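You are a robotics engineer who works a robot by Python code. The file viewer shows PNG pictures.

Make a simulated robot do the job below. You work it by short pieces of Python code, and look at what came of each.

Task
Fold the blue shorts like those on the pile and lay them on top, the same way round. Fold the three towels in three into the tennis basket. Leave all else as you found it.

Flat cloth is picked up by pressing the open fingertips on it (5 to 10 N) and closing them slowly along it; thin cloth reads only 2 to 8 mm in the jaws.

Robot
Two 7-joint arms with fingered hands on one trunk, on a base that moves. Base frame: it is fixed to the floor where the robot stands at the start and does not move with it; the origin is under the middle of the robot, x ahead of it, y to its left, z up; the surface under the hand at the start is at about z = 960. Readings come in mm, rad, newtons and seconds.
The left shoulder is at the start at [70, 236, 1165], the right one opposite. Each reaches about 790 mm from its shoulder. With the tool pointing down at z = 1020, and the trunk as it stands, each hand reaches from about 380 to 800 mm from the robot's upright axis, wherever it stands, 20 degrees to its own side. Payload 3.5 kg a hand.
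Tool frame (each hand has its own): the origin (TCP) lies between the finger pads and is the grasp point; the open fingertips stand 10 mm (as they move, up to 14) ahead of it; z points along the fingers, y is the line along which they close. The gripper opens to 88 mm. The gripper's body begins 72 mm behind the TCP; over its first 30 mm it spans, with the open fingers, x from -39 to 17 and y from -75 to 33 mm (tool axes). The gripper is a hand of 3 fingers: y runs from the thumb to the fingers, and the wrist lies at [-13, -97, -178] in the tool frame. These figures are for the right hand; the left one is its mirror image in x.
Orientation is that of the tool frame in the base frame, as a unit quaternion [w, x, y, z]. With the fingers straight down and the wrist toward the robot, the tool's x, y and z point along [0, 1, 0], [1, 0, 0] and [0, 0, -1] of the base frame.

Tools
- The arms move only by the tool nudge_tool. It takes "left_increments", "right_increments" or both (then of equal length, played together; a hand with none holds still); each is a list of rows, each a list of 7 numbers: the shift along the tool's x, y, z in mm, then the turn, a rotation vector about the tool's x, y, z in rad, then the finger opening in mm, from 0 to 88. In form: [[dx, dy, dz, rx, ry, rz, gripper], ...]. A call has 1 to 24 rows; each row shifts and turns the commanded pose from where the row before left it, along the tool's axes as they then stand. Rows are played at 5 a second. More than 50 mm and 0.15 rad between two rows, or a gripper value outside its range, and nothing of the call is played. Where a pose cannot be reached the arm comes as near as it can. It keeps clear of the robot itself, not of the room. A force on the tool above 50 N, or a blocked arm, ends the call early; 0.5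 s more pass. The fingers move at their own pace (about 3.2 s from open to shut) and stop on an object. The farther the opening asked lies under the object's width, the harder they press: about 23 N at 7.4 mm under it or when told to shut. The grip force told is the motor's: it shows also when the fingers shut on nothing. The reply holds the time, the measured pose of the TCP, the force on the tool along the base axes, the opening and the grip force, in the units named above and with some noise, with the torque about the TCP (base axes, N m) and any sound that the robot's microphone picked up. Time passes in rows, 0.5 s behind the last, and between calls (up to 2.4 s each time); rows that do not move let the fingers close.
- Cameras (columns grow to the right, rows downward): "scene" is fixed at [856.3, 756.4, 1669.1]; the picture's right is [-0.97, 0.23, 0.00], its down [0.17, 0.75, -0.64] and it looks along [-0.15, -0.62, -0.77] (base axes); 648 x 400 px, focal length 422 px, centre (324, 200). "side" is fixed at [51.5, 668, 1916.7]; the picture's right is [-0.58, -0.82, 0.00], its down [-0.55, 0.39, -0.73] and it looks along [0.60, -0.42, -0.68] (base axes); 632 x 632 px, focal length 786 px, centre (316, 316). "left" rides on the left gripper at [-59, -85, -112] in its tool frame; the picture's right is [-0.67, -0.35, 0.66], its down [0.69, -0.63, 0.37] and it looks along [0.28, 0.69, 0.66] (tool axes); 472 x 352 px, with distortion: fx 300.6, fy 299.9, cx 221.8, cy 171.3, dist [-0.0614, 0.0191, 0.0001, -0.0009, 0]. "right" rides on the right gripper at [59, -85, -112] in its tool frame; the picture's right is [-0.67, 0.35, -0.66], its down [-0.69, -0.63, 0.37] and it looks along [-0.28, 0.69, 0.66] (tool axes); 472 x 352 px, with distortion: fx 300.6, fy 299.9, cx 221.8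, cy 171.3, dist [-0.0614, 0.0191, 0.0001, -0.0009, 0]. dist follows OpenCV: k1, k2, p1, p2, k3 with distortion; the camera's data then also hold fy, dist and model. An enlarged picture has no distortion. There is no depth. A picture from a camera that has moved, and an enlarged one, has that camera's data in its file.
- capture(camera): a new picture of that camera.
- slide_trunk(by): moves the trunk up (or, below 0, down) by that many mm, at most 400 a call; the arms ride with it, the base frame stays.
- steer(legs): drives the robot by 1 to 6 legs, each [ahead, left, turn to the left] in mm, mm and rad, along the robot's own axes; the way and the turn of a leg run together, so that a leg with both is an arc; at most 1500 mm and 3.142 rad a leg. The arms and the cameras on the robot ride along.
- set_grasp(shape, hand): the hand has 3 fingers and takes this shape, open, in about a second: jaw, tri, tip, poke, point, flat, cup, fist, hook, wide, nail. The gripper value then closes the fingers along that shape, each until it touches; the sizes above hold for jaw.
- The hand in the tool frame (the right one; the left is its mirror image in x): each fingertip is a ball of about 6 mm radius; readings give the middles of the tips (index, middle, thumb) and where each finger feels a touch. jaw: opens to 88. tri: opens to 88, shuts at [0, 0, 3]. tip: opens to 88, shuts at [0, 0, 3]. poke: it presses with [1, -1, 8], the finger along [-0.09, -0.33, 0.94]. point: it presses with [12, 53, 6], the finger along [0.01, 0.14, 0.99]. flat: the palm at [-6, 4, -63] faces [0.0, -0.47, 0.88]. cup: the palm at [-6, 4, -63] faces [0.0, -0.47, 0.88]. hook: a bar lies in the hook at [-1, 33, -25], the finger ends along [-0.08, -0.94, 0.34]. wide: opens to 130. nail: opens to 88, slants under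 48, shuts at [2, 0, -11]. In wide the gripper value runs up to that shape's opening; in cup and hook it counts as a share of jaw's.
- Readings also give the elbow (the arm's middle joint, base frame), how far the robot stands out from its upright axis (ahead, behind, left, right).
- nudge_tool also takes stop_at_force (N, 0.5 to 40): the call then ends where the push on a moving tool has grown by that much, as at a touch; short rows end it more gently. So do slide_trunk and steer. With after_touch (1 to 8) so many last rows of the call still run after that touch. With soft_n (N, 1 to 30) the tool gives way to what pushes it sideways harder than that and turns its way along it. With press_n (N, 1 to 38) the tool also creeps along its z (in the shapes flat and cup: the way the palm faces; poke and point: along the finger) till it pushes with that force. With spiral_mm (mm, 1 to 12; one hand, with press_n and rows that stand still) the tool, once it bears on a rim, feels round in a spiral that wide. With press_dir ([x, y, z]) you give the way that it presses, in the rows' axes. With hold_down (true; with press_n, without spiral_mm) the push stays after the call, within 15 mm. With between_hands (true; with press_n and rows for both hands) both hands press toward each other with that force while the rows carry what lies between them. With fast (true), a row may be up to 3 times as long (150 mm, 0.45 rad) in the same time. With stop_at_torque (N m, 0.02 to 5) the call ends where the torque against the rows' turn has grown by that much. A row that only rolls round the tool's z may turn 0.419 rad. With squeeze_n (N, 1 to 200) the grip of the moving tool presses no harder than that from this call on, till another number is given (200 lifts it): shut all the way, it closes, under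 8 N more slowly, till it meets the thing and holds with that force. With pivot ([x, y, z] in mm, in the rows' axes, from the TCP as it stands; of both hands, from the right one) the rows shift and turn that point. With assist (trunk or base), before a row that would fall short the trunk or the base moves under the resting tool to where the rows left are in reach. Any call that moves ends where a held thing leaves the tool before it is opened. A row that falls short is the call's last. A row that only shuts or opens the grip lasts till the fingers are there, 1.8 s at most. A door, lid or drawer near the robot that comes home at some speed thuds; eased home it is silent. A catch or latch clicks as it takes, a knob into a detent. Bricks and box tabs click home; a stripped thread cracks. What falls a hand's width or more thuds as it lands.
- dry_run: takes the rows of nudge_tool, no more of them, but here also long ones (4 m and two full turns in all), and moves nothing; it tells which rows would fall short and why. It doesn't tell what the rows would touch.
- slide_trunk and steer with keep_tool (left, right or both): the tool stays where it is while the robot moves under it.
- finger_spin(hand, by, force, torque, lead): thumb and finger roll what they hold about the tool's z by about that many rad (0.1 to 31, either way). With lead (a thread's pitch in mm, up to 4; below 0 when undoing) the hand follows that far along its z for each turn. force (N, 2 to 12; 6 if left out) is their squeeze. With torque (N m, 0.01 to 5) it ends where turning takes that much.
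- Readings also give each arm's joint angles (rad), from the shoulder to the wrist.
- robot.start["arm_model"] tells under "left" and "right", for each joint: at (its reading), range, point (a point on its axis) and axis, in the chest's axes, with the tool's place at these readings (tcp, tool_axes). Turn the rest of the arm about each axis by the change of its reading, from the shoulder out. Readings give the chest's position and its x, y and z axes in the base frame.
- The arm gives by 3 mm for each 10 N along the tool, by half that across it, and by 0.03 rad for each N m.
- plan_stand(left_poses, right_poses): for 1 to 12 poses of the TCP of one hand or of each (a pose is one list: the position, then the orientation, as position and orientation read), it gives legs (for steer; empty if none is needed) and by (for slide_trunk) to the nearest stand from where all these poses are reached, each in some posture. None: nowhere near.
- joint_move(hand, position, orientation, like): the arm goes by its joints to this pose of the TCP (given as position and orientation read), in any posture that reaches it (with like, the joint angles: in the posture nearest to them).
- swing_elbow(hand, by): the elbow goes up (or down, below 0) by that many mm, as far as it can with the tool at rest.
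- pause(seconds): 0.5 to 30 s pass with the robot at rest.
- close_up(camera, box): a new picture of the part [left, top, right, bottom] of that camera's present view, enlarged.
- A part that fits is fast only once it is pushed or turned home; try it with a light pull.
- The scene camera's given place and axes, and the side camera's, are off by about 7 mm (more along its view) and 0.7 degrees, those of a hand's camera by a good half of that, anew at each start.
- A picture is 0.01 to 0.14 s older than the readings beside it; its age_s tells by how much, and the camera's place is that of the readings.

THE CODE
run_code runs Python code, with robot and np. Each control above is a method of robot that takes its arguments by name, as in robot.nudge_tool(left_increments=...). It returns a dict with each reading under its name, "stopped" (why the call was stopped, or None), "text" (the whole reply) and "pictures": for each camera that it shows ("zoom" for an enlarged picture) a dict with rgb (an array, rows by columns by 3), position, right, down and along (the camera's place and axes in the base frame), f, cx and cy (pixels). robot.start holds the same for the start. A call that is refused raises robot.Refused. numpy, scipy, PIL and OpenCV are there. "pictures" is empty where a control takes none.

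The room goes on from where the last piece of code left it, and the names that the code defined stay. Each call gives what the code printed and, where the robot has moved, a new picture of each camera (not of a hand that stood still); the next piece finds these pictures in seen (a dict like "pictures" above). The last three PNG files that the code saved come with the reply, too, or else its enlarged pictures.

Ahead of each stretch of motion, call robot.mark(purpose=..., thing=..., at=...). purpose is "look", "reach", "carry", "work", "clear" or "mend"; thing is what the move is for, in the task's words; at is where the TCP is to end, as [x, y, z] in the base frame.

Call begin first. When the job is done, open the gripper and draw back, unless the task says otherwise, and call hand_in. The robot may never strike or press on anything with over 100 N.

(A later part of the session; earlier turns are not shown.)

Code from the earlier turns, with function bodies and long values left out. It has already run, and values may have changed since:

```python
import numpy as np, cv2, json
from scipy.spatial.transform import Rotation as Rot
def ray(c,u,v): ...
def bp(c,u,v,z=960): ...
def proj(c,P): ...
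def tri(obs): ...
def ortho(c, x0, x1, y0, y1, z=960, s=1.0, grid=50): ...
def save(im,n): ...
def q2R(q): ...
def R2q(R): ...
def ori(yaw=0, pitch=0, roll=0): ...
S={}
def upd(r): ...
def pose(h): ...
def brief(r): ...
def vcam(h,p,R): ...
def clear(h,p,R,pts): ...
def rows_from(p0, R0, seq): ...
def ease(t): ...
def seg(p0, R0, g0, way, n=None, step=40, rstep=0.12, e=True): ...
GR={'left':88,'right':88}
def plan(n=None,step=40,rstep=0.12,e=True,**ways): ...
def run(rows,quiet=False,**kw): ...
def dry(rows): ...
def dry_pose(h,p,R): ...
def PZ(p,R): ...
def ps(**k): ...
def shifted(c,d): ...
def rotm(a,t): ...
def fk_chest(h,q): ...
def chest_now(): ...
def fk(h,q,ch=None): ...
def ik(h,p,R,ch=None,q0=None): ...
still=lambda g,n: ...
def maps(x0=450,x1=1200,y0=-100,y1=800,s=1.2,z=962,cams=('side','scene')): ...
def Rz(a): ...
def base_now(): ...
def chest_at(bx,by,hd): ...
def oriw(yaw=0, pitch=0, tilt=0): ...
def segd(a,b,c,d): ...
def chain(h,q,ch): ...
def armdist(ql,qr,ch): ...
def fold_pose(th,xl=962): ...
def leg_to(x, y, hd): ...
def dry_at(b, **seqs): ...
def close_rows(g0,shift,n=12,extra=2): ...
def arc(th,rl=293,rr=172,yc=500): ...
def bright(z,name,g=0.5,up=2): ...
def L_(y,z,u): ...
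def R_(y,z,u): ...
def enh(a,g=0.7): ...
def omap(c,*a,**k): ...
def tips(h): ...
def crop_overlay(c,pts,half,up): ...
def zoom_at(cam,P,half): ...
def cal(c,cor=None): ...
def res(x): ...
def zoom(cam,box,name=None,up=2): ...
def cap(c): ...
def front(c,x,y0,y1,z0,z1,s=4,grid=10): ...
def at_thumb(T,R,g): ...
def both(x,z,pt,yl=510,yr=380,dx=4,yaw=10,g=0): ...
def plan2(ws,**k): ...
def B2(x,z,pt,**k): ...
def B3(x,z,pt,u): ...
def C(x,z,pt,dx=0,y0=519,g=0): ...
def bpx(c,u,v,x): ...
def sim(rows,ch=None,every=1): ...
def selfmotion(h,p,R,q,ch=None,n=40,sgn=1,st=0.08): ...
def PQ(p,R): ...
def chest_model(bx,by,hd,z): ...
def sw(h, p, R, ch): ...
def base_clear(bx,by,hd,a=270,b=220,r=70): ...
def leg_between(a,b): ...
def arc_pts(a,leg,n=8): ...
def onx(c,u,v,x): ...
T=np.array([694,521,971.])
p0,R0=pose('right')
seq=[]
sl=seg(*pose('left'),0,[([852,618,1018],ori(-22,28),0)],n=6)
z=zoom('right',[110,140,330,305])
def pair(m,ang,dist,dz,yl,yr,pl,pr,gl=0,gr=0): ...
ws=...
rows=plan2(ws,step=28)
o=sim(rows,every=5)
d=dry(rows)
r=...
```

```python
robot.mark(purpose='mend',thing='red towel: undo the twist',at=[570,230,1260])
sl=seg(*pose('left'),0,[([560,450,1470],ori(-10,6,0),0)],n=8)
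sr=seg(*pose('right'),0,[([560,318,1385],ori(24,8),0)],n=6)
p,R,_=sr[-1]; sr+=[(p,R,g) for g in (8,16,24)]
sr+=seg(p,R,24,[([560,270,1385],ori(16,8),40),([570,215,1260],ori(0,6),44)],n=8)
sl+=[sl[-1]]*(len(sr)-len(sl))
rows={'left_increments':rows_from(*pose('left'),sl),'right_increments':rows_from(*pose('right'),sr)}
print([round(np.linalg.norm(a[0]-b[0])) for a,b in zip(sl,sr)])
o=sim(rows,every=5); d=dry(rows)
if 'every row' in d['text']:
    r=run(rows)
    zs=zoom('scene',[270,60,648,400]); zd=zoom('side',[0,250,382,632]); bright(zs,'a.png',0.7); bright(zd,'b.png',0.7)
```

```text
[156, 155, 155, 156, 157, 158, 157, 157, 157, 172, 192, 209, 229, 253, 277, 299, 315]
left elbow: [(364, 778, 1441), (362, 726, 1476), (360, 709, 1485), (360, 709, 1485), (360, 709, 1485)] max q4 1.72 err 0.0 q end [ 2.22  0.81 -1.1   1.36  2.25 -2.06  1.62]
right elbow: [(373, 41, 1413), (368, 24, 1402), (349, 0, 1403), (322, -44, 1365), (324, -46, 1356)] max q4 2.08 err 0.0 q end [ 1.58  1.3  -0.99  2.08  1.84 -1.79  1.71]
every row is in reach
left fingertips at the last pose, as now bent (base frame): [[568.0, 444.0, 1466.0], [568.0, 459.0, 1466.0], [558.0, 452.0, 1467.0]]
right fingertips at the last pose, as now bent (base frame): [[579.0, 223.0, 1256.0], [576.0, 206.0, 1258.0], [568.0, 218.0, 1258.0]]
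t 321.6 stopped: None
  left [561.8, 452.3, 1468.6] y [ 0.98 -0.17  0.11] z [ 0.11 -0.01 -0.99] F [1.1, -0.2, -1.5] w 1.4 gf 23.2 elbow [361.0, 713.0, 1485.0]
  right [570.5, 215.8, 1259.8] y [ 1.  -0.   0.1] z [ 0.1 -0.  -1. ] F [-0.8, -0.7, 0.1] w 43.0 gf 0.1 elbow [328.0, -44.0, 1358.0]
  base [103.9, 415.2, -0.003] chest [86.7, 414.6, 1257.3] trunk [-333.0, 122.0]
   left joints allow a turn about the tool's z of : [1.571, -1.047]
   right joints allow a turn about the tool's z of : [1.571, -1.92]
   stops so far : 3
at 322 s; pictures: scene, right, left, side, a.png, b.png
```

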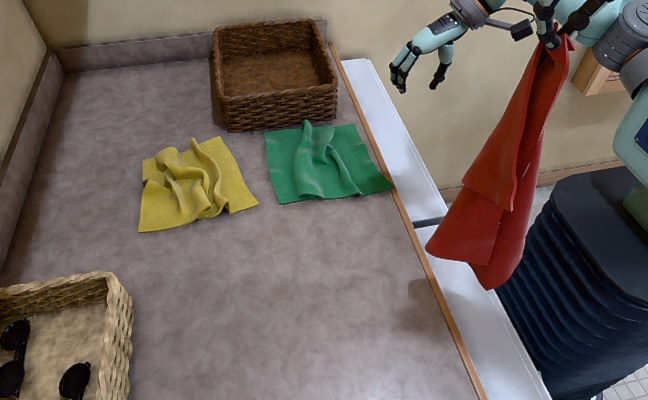

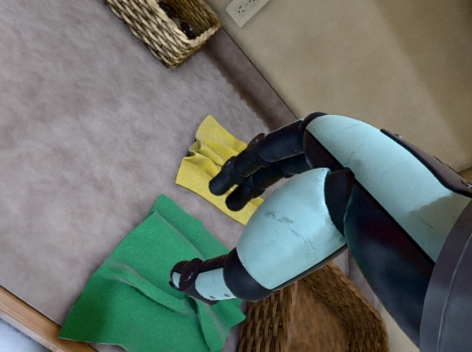

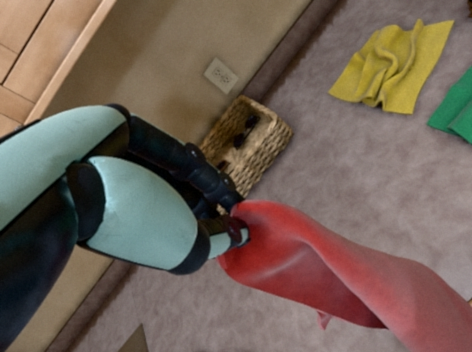

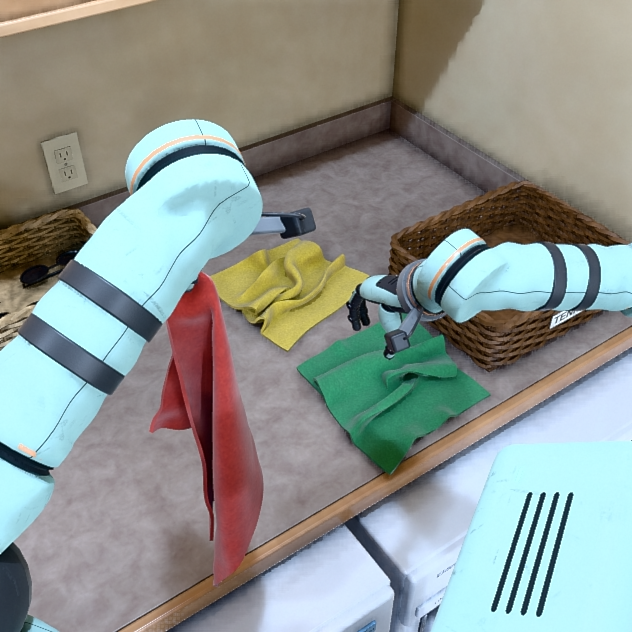

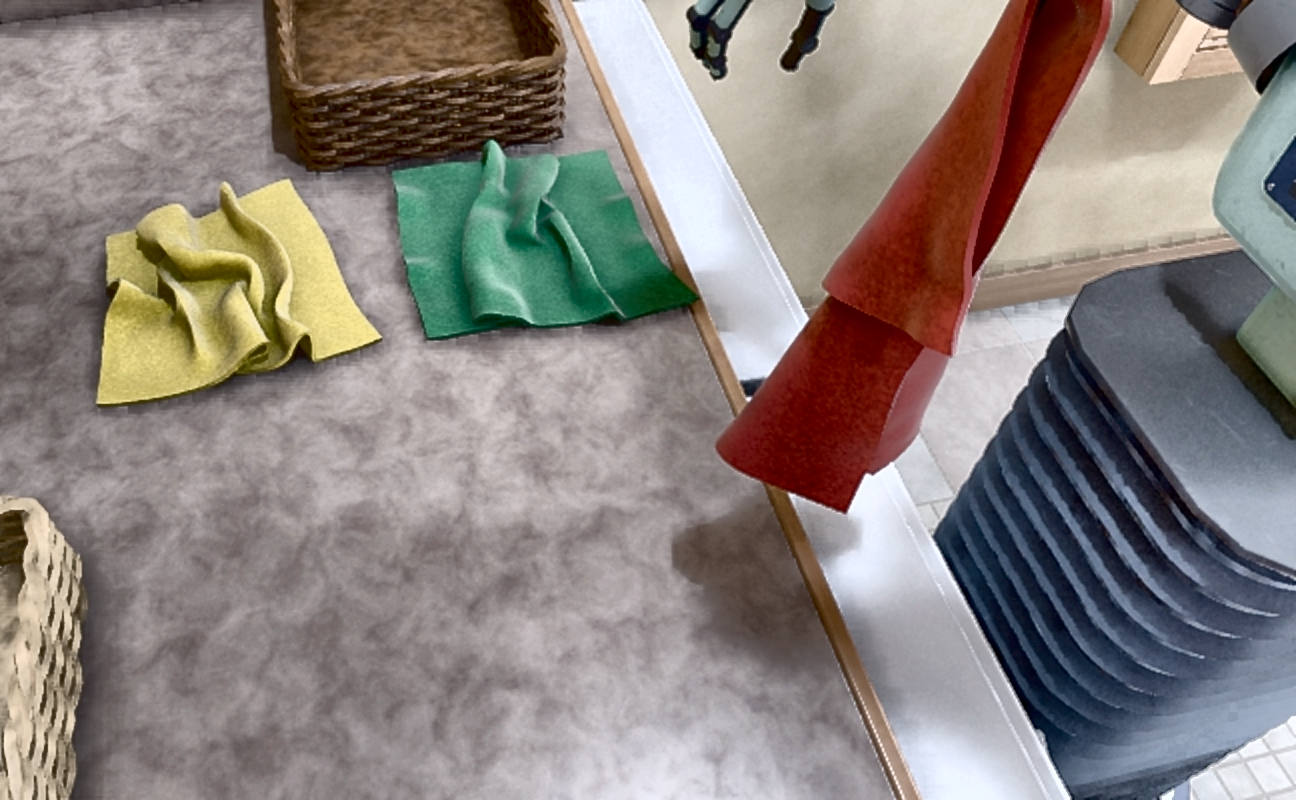

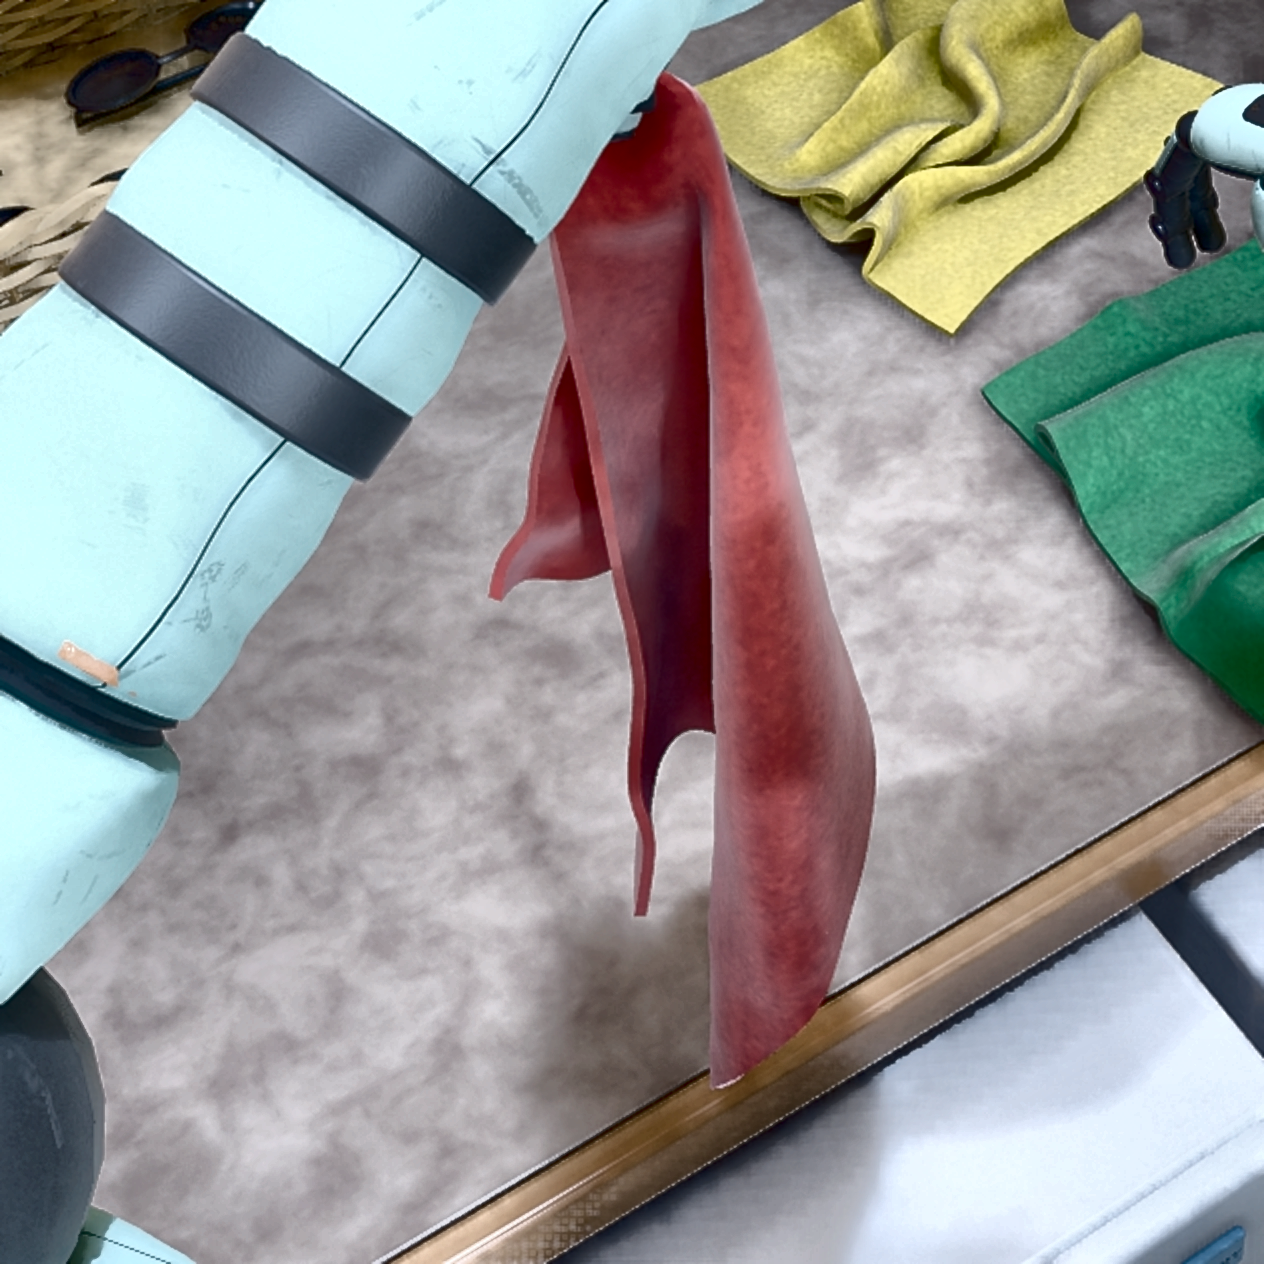

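```python
z1=zoom('scene',[400,170,570,310]); z2=zoom('side',[130,400,330,600]); bright(z1,'a.png',0.55); bright(z2,'b.png',0.6)
print(S['t'])
```

```text
321.6
at 325 s; pictures: a.png, b.png
```

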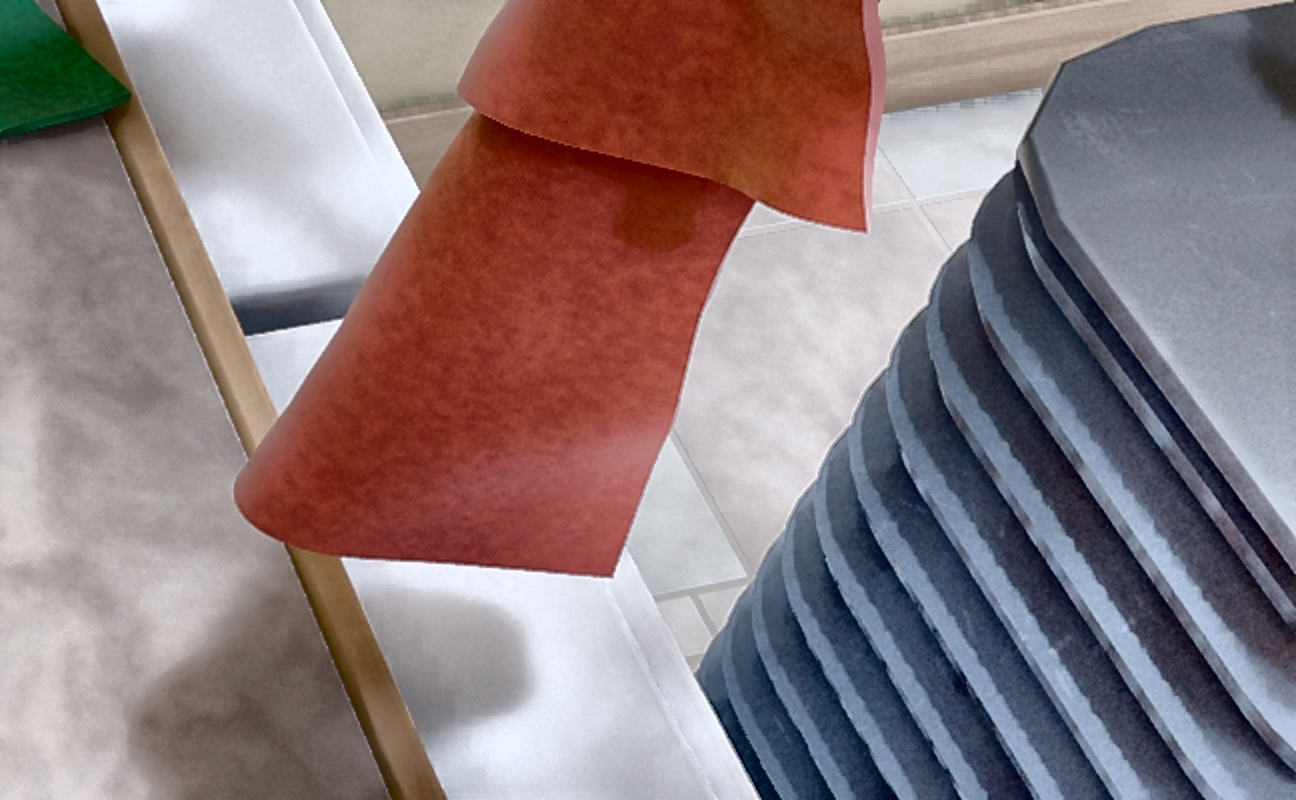

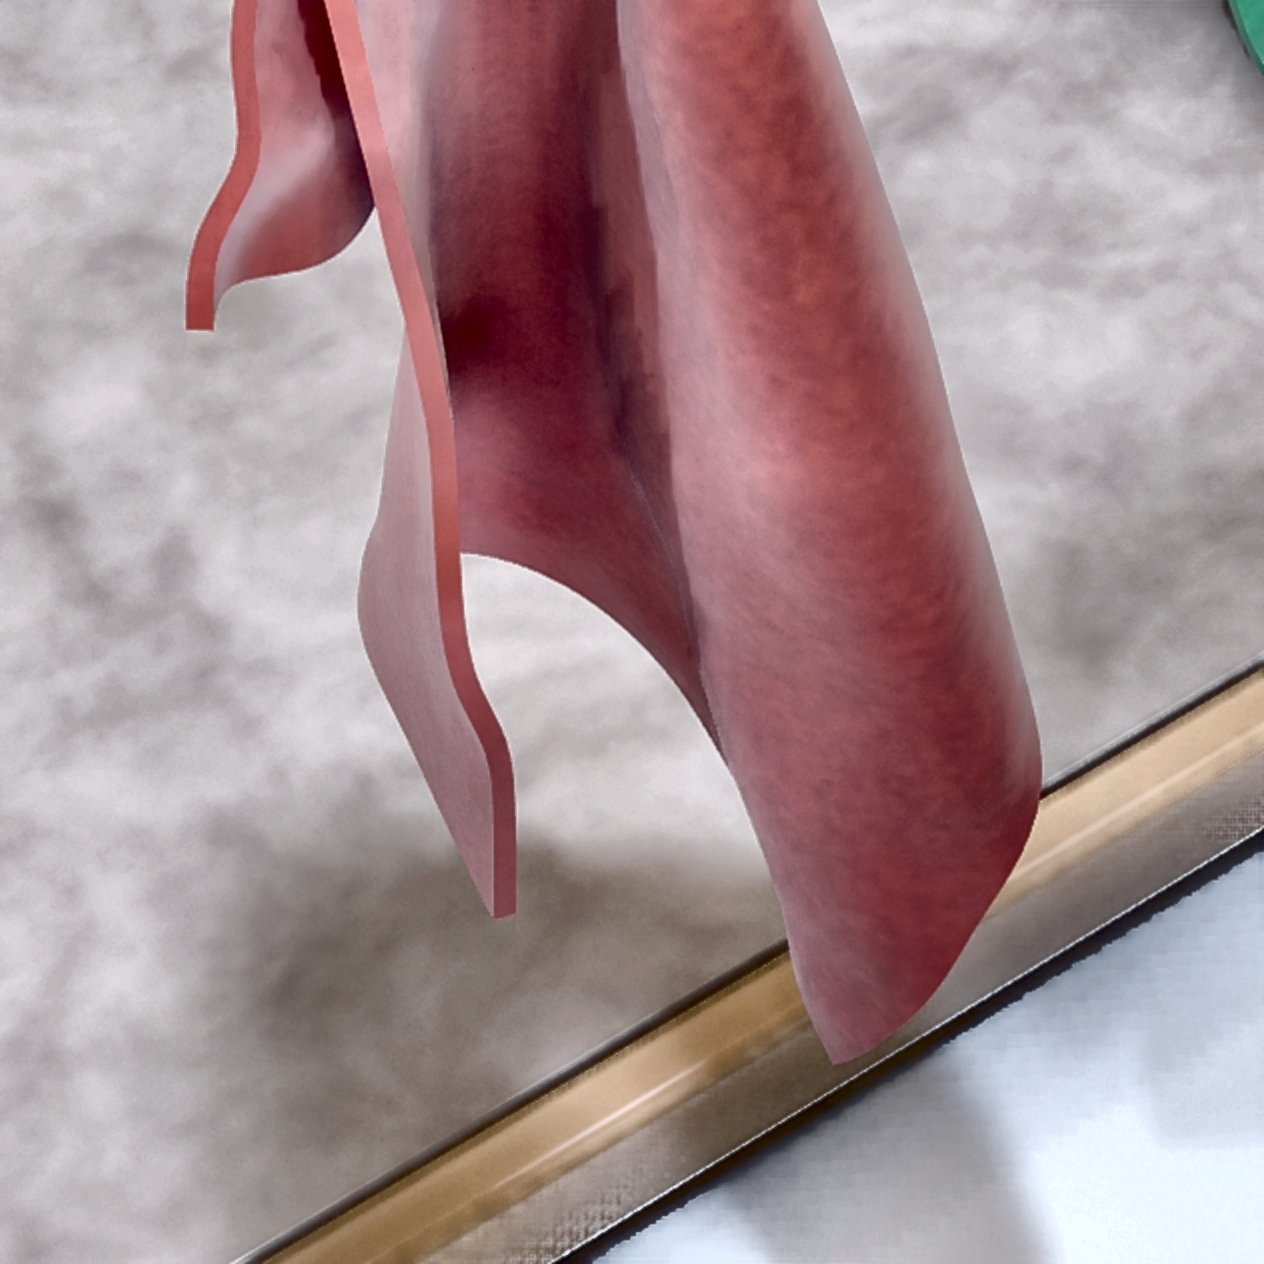

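```python
def redmask(c):
    a=c['rgb'].astype(float); return (a[...,0]>1.55*a[...,1])&(a[...,0]>1.35*a[...,2])&(a[...,0]>40)&(a[...,2]>0.8*a[...,1])
A_=pose('left')[0]; out=[]
for i in range(7):
    c=cap('side'); m=cv2.morphologyEx(redmask(c).astype(np.uint8),cv2.MORPH_OPEN,np.ones((3,3),np.uint8)); m[:,:190]=0; m[:,290:]=0
    vs,us=np.nonzero(m); k=vs.argmax(); o_,d_=ray(c,us[vs==vs[k]].mean(),vs[k]+1)
    b=d_@(o_-A_); t=-b+np.sqrt(b*b-((o_-A_)@(o_-A_)-447**2)); out.append(o_+t*d_)
print(np.round(out)); Cm=np.mean(out,0); print(Cm)
for roll in (75,-75): print(roll,ori(0,0,roll)[:,2].round(2),ori(0,0,roll)[:,0].round(2))
```

```text
[[ 497.  424. 1027.]
 [ 505.  431. 1026.]
 [ 513.  437. 1025.]
 [ 512.  438. 1025.]
 [ 507.  436. 1025.]
 [ 501.  434. 1026.]
 [ 500.  428. 1027.]]
[ 504.79478225  432.53168607 1025.75152319]
75 [ 0.    0.97 -0.26] [0.   0.26 0.97]
-75 [ 0.   -0.97 -0.26] [ 0.    0.26 -0.97]
at 329 s; pictures: none, as the robot has not moved
```

```python
robot.mark(purpose='mend',thing='red towel, lowest corner in the air',at=[513,432,1050])
Rg=ori(-20,0,70); G=np.array([514,432,1050.])
rows=plan(right=[([520,270,1160],ori(-10,3,38),70),(G-Rg[:,2]*80,Rg,78),(G,Rg,78)],step=32)
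o=sim(rows,every=3); d=dry(rows)
if 'every row' in d['text'] and min(x[0][2] for x in o['right'])>1040:
    r=run(rows)
    rr=cap('right'); bright(rr,'a.png',0.7); z2=zoom('side',[170,470,330,630]); bright(z2,'b.png',0.6,up=1)
```

```text
right elbow: [(322, -51, 1352), (299, -73, 1328), (279, -90, 1289), (220, 159, 969), (96, 281, 975), (96, 285, 976), (102, 286, 976)] max q4 2.46 err 9.2 q end [-0.14 -0.35 -0.35  2.21  0.49 -1.13  1.11]
every row is in reach
right fingertips at the last pose, as now bent (base frame): [[541.0, 427.0, 1053.0], [541.0, 422.0, 1040.0], [489.0, 444.0, 1048.0]]
at 330 s; pictures: scene, side
```

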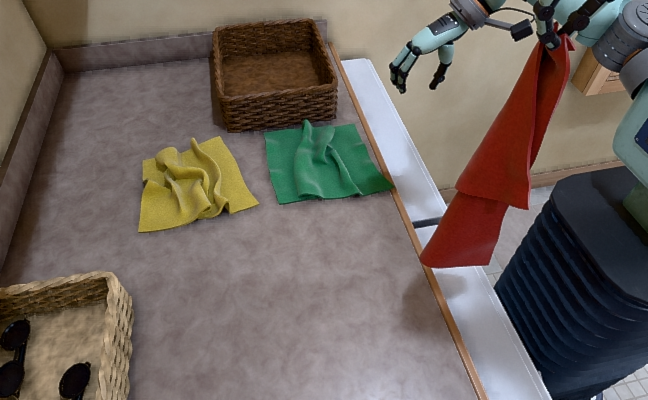

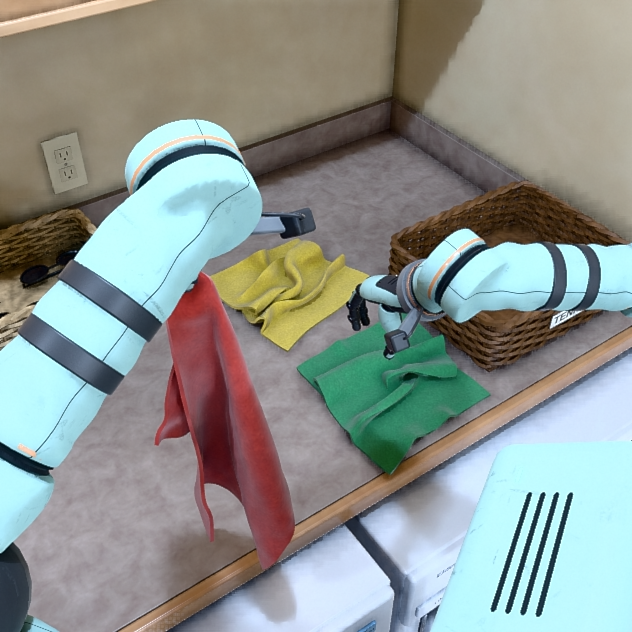

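```python
G=np.array([622,460,1051.]); Rg=ori(-15,0,70)
pL,RL_=pose('left'); n=11
sl=[(pL+(np.array([670,480,1469])-pL)*(i+1)/n,RL_,0) for i in range(n)]
sr=seg(*pose('right'),44,[([600,280,1170],ori(-8,3,38),70),(G-Rg[:,2]*95,Rg,78)],n=13)
sl+=[sl[-1]]*(len(sr)-len(sl))
rows={'left_increments':rows_from(pL,RL_,sl),'right_increments':rows_from(*pose('right'),sr)}
o=sim(rows,every=3); d=dry(rows)
if 'every row' in d['text'] and min(x[0][2] for x in o['right'])>1040 and max(x[1][3] for x in o['right'])<2.35:
    robot.mark(purpose='mend',thing='red towel, lowest corner in the air',at=list(map(float,G)))
    r=run(rows)
    A_=pose('left')[0]; out=[]
    for i in range(7):
        c=cap('side'); m=cv2.morphologyEx(redmask(c).astype(np.uint8),cv2.MORPH_OPEN,np.ones((3,3),np.uint8)); m[:,:120]=0; m[:,290:]=0
        vs,us=np.nonzero(m); k=vs.argmax(); o_,d_=ray(c,us[vs==vs[k]].mean(),vs[k]+1)
        b=d_@(o_-A_); t=-b+np.sqrt(b*b-((o_-A_)@(o_-A_)-447**2)); out.append(o_+t*d_)
    print(np.round(out)); Cm=np.mean(out,0); print(Cm)
    rr=cap('right'); bright(rr,'a.png',0.7)
```

```text
left elbow: [(364, 709, 1481), (373, 701, 1473), (381, 689, 1467), (387, 672, 1462), (388, 665, 1461), (388, 665, 1461)] max q4 1.34 err 0.0 q end [ 2.14  0.64 -1.05  0.86  2.02 -1.93  1.17]
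right elbow: [(326, -47, 1350), (325, -58, 1313), (323, -63, 1254), (317, -42, 1155), (297, 2, 1073), (297, 2, 1073)] max q4 2.14 err 0.0 q end [ 0.59  0.74 -0.7   2.06  0.51 -0.8   2.22]
every row is in reach
left fingertips at the last pose, as now bent (base frame): [[676.0, 472.0, 1466.0], [677.0, 487.0, 1466.0], [666.0, 480.0, 1467.0]]
right fingertips at the last pose, as now bent (base frame): [[626.0, 371.0, 1087.0], [626.0, 366.0, 1074.0], [573.0, 383.0, 1081.0]]
t 335.9 stopped: None
  left [670.3, 480.2, 1468.4] y [ 0.98 -0.17  0.11] z [ 0.11 -0.01 -0.99] F [-0.9, 0.4, -0.3] w 1.4 gf 23.0 elbow [389.0, 668.0, 1461.0]
  right [599.2, 374.0, 1083.7] y [ 0.97 -0.26  0.  ] z [ 0.25  0.91 -0.34] F [-1.6, -0.2, 2.7] w 78.2 gf 0.1 elbow [299.0, 2.0, 1076.0]
  base [103.9, 415.2, -0.003] chest [86.8, 414.5, 1257.3] trunk [-333.0, 122.0]
   left joints allow a turn about the tool's z of : [0.698, -0.698]
   right joints allow a turn about the tool's z of : [1.047, -5.76]
   stops so far : 3
[[ 616.  457. 1025.]
 [ 613.  459. 1026.]
 [ 614.  458. 1025.]
 [ 619.  457. 1025.]
 [ 622.  458. 1025.]
 [ 622.  458. 1025.]
 [ 616.  458. 1025.]]
[ 617.42490057  457.75165493 1025.1202092 ]
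at 338 s; pictures: scene, right, left, side, a.png
```

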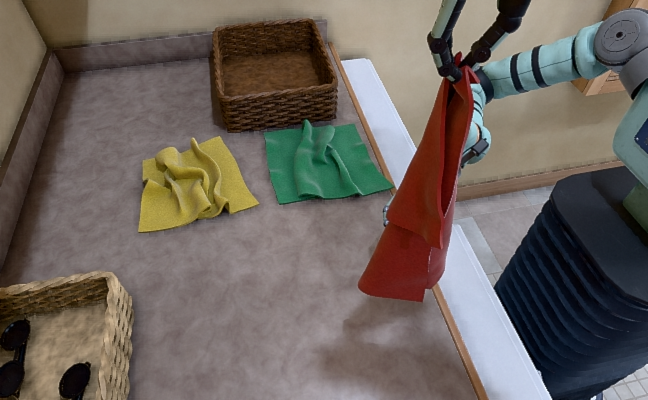

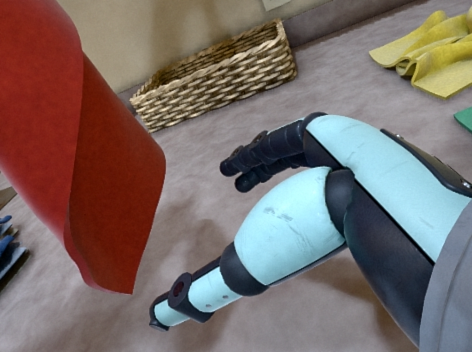

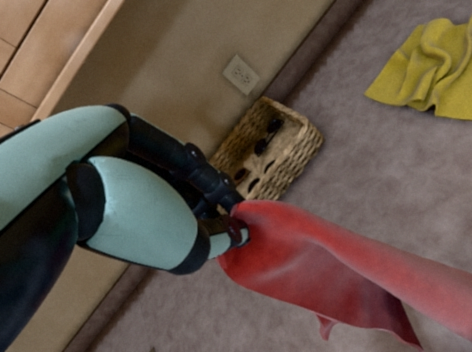

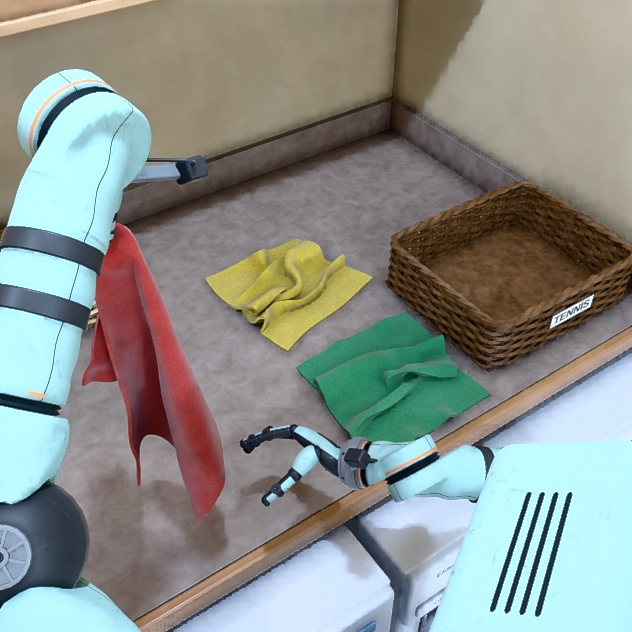

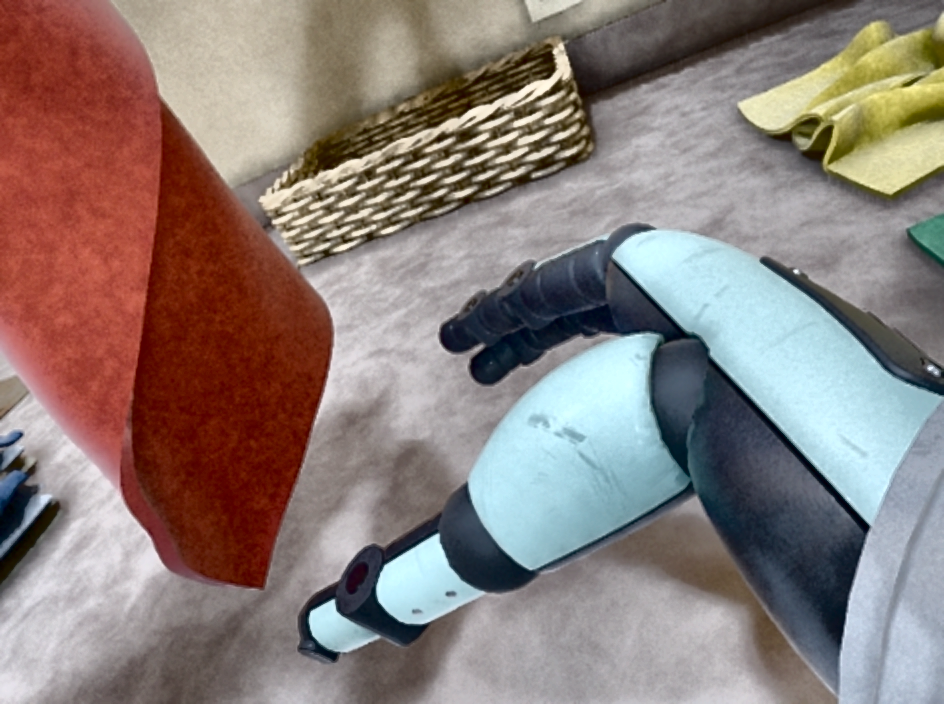

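```python
rr=cap('right'); sd=zoom('side',[150,420,270,540]); bright(sd,'b.png',0.6,up=1)
m=redmask(rr); m[:,200:]=0; m=cv2.morphologyEx(m.astype(np.uint8),cv2.MORPH_OPEN,np.ones((3,3),np.uint8)); vs,us=np.nonzero(m); k=(vs+0.6*us).argmax(); a=(us[k]+1,vs[k]+1)
m=cv2.morphologyEx(redmask(sd).astype(np.uint8),cv2.MORPH_OPEN,np.ones((3,3),np.uint8)); vs,us=np.nonzero(m); k=vs.argmax(); b=(us[vs==vs[k]].mean(),vs[k]+1)
Ct,e=tri([(rr,*a),(sd,*b)]); print(a,b,Ct,e)
im=cv2.resize((255*(rr['rgb']/255.)**0.6).astype(np.uint8),None,fx=2,fy=2,interpolation=cv2.INTER_CUBIC)
for dz in (0,15,30,45,60):
    for dx in (-20,0,20,40,60):
        u,v=proj(rr,Ct+np.array([dx,0,dz])); cv2.circle(im,(int(2*u),int(2*v)),3,(0,255,0) if dx else (255,255,0),-1)
save(im,'a.png')
```

```text
(np.int64(105), np.int64(289)) (np.float64(265.5), np.int64(538)) [ 596.05707843  465.20374273 1052.68494713] [1.6784271996400526, 1.678427199640087]
at 339 s; pictures: b.png, a.png
```

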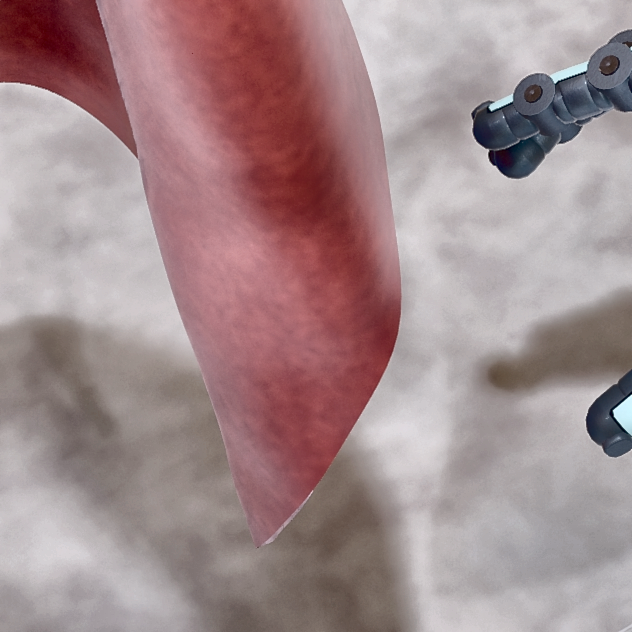

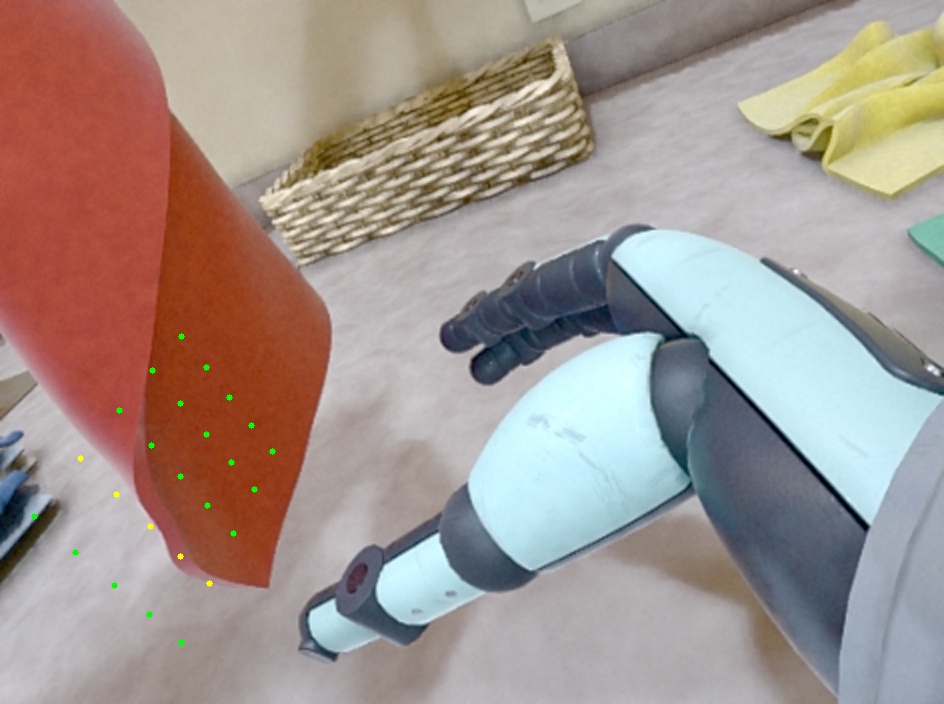

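```python
Ct,e=tri([(rr,135,293),(sd,259,547)]); print(Ct,e)
# BC edge: match points of the right-camera edge to the side-camera outline
edge_sd=np.array([(259,547),(290,518),(312,490),(345,435),(375,385),(395,345),(401,300),(399,250)])
from scipy.interpolate import interp1d
f=interp1d(np.arange(len(edge_sd)),edge_sd,axis=0); cand=f(np.linspace(0,len(edge_sd)-1,200))
for uv in [(200,582),(170,560),(150,520),(135,470),(138,420),(150,350)]:
    res=[tri([(rr,uv[0]/2,uv[1]/2),(sd,*c)]) for c in cand]; k=np.argmin([x[1][0] for x in res]); print(uv,res[k][0].round(),round(res[k][1][0],1),cand[k].round())
for uv in [(290,480),(315,390),(332,330)]:
    o_,d_=ray(rr,uv[0]/2,uv[1]/2); print('CD',[(o_+d_*(y-o_[1])/d_[1]).round() for y in (455,465,475)])
```

```text
[ 608.723069    462.36622829 1028.89772322] [1.0085487066605063, 1.0085487066602283]
(200, 582) [ 591.  460. 1061.] 0.0 [290. 517.]
(170, 560) [ 585.  453. 1079.] 0.1 [320. 476.]
(150, 520) [ 583.  443. 1097.] 0.0 [355. 418.]
(135, 470) [ 582.  432. 1115.] 0.0 [390. 355.]
(138, 420) [ 587.  426. 1125.] 0.1 [401. 302.]
(150, 350) [ 595.  420. 1134.] 2.2 [399. 250.]
CD [array([ 643.,  455., 1047.]), array([ 654.,  465., 1038.]), array([ 664.,  475., 1029.])]
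CD [array([ 689.,  455., 1054.]), array([ 703.,  465., 1046.]), array([ 716.,  475., 1037.])]
CD [array([ 728.,  455., 1060.]), array([ 744.,  465., 1052.]), array([ 761.,  475., 1044.])]
at 339 s; pictures: none, as the robot has not moved
```

```python
G=np.array([613,461,1052.]); Rg=ori(-52,0,70)
rows=plan(right=[([574,412,1076],ori(-46,0,70),74),(G,Rg,60)],step=20,rstep=0.11)
rows['right_increments']+=[[0,0,0,0,0,0,g] for g in (50,40,30,20,10,0,0)]
o=sim(rows,every=3); d=dry(rows)
if 'every row' in d['text'] and min(x[0][2] for x in o['right'])>1000 and max(x[1][3] for x in o['right'])<2.35:
    robot.mark(purpose='mend',thing='red towel, lowest corner in the air',at=list(map(float,G)))
    r=run(rows); print(tips('right'))
    rr=cap('right'); bright(rr,'a.png',0.6); sd=zoom('side',[130,440,290,600]); bright(sd,'b.png',0.6,up=1)
```

```text
right elbow: [(292, 9, 1061), (268, 74, 1007), (253, 158, 982), (270, 196, 990), (275, 204, 994), (275, 204, 994), (275, 204, 994)] max q4 2.18 err 0.0 q end [ 0.51  0.01 -0.79  1.78 -0.25 -1.53  2.75]
every row is in reach
right fingertips at the last pose, as now bent (base frame): [[644.0, 428.0, 1055.0], [640.0, 425.0, 1042.0], [587.0, 499.0, 1051.0]]
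at 339 s; pictures: scene, side
```

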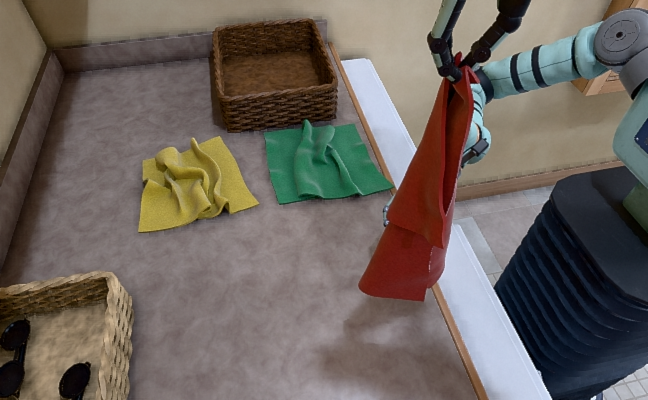

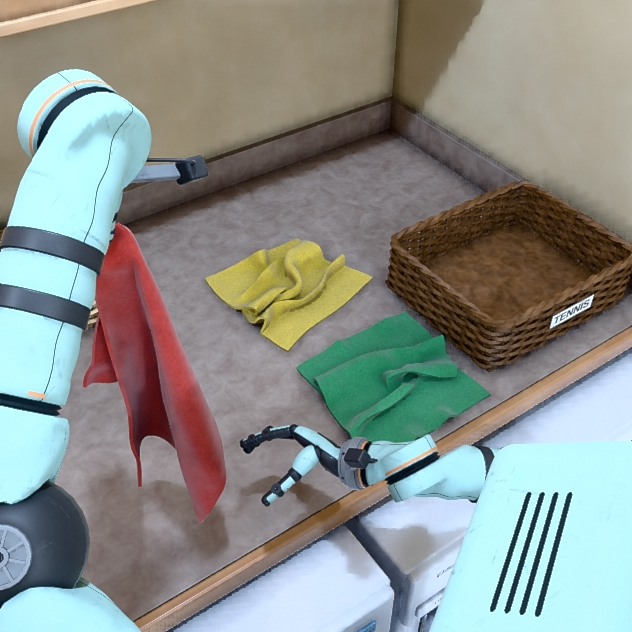

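```python
BOX={'dryer':([425,-455,0],[1200,950,902]),'counter':([550,-480,915],[1400,1720,960]),'basket':([610,-405,959],[915,-85,1080]),'wall':([-900,-900,0],[1500,-465,2500]),'pile':([578,785,959],[872,1108,1022])}
def arm_clear(h,q,ch=None):
    p,R,pts=fk(h,q,ch); best=(1e9,'')
    segs=[(pts[1],pts[3],62,76),(pts[3],pts[5],76,58),(pts[5],p+R@np.array([0,-35,-95]),58,40)]
    for a,b,r0,r1 in segs:
        for s in np.linspace(0,1,9):
            x=a+(b-a)*s; r=r0+(r1-r0)*s
            for n,(lo,hi) in BOX.items():
                dd=np.linalg.norm(np.maximum(np.maximum(np.array(lo)-x,x-np.array(hi)),0))-r
                if dd<best[0]: best=(dd,n)
    return best
def check(rows,ch=None,verbose=True,every=4,q4=2.36,margin=35):
    import io,contextlib
    with contextlib.redirect_stdout(io.StringIO()): o=sim(rows,ch)
    ok=True
    for h,L in o.items():
        c=min(arm_clear(h,a[1],ch) for a in L); m4=max(a[1][3] for a in L); e=max(a[2] for a in L)
        if verbose: print(h,'clear %.0f %s'%c,'q4 %.2f err %.1f'%(m4,e),'elbow end',L[-1][0].round(),'min z',round(min(a[0][2] for a in L)),'q',L[-1][1].round(2))
        ok&=c[0]>margin and m4<q4 and e<3
    m=len(next(iter(rows.values())))
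    if m<=24: d=robot.dry_run(**rows)
    else:
        k=np.linspace(0,m-1,24).round().astype(int); rr_={}
        for a,b in rows.items():
            p,R=pose(a.split('_')[0]); p0,R0=p,R; sq=[]
            for w in b: p=p+R@np.array(w[:3]); R=R@Rot.from_rotvec(w[3:6]).as_matrix(); sq.append((p,R,w[6]))
            rr_[a]=rows_from(p0,R0,[sq[i] for i in k])
        d=robot.dry_run(**rr_)
    if 'every row' not in d['text']: print(d['text']); ok=False
    print('rows',m,'ok',ok); return ok
if check(rows):
    robot.mark(purpose='mend',thing='red towel, lowest corner in the air',at=list(map(float,G)))
    r=run(rows); print(tips('right'))
    rr=cap('right'); bright(rr,'a.png',0.6); sd=zoom('side',[130,440,290,600]); bright(sd,'b.png',0.6,up=1)
```

```text
right clear 91 counter q4 2.18 err 0.0 elbow end [276. 205. 995.] min z 982 q [ 0.51  0.01 -0.79  1.78 -0.25 -1.53  2.75]
rows 18 ok True
t 346.8 stopped: None
  left [670.1, 481.5, 1468.3] y [ 0.98 -0.17  0.11] z [ 0.11 -0.01 -0.99] F [-0.3, 0.3, -1.1] w 1.4 gf 23.3 elbow [389.0, 669.0, 1461.0]
  right [612.5, 461.0, 1051.6] y [ 0.62 -0.79  0.  ] z [ 0.74  0.58 -0.34] F [-1.4, 0.4, 3.8] w 0.0 gf 23.1 elbow [272.0, 207.0, 994.0]
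  base [103.9, 415.2, -0.003] chest [86.5, 415.7, 1257.9] trunk [-333.0, 122.0]
   left_mean force : [-0.3, 0.31, -0.9]
   right_mean force : [-1.87, 0.04, 3.81]
   right joints allow a turn about the tool's z of : [0.175, -4.887]
   stops so far : 3
[[ 619.88145504  459.55026282 1055.97634364]
 [ 614.25610725  461.4878584  1043.41843038]
 [ 609.10125528  468.88462592 1052.07032794]]
at 348 s; pictures: scene, right, side, a.png, b.png
```

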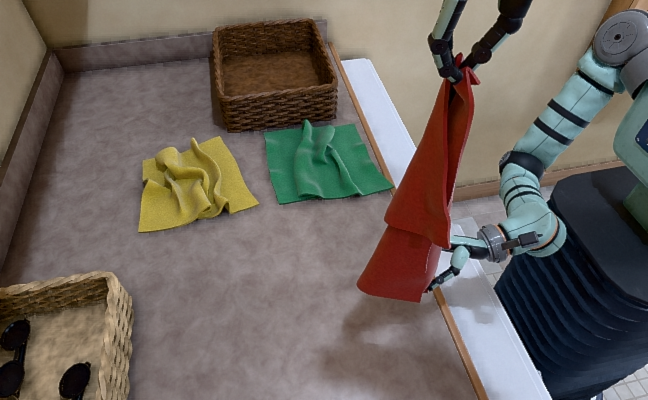

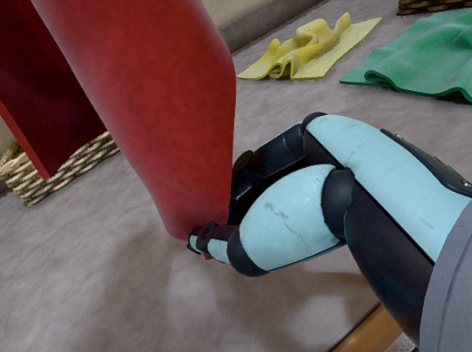

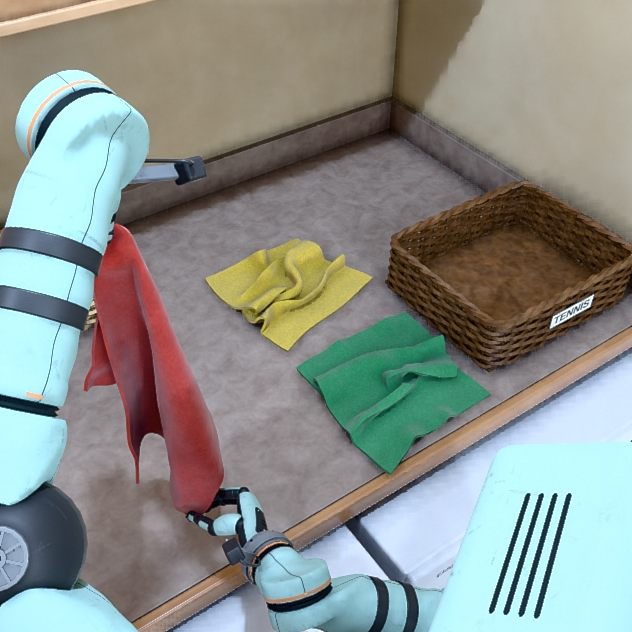

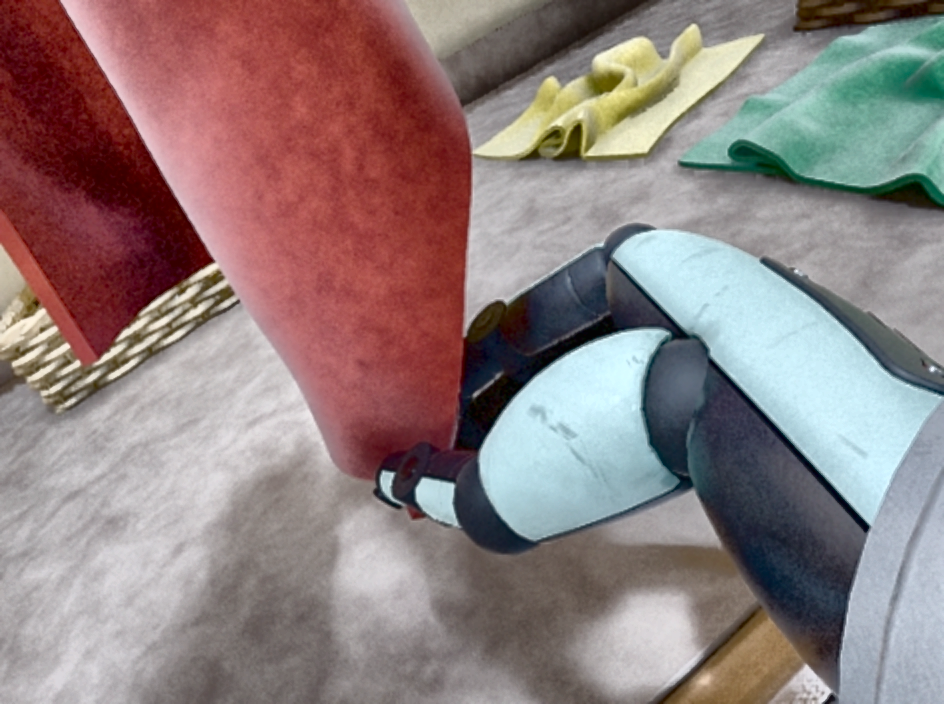

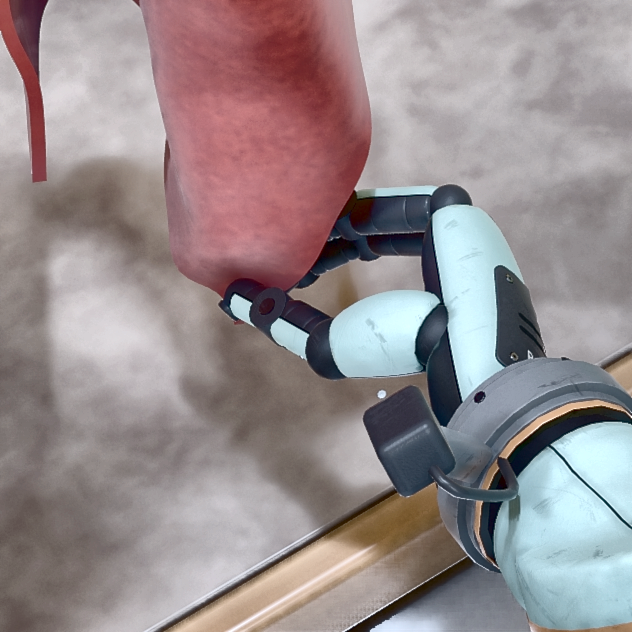

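```python
def dpair(m,th,dist,Rl,Rr,dx=0):
    a=np.radians(th); v=np.array([dx/2,np.cos(a)*dist/2,np.sin(a)*dist/2]); return (np.array(m)+v,Rl,0),(np.array(m)-v,Rr,0)
ws=[dpair([655,462,1262],70,400,ori(-10,7),ori(-38,2,56),45),dpair([700,445,1255],40,400,ori(-8,9),ori(-18,6,30),20),dpair([765,422,1235],0,398,ori(-5,12),ori(-3,12,0),0)]
rows=plan2(ws,step=32,rstep=0.11)
if check(rows):
    robot.mark(purpose='work',thing='red towel, spread by its diagonal',at=[765,621,1235])
    r=run(rows)
    zs=zoom('scene',[150,60,528,400]); zd=zoom('side',[0,200,382,582]); bright(zs,'a.png',0.7); bright(zd,'b.png',0.7)
```

```text
left clear 263 pile q4 1.32 err 0.0 elbow end [ 403.  803. 1316.] min z 1316 q [ 1.53  0.96 -1.04  1.32  1.5  -1.34  1.05]
right clear 88 dryer q4 1.97 err 0.0 elbow end [ 426.   83. 1240.] min z 995 q [ 1.32  0.62 -0.49  1.28  1.16 -1.79  1.15]
rows 17 ok True
t 354.1 stopped: None
  left [763.8, 620.6, 1234.2] y [ 0.98 -0.08  0.2 ] z [ 0.2  -0.02 -0.98] F [0.5, 1.2, -0.1] w 1.4 gf 22.6 elbow [404.0, 803.0, 1313.0]
  right [765.6, 222.8, 1235.6] y [ 0.98 -0.05  0.21] z [ 0.21 -0.01 -0.98] F [-0.4, 0.7, -0.6] w 0.0 gf 23.3 elbow [425.0, 79.0, 1240.0]
  base [103.9, 415.2, -0.003] chest [88.0, 415.7, 1257.6] trunk [-333.0, 122.0]
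   left joints allow a turn about the tool's z of : [1.222, -1.571]
   right joints allow a turn about the tool's z of : [1.222, -1.222]
   stops so far : 3
at 355 s; pictures: scene, right, left, side, a.png, b.png
```

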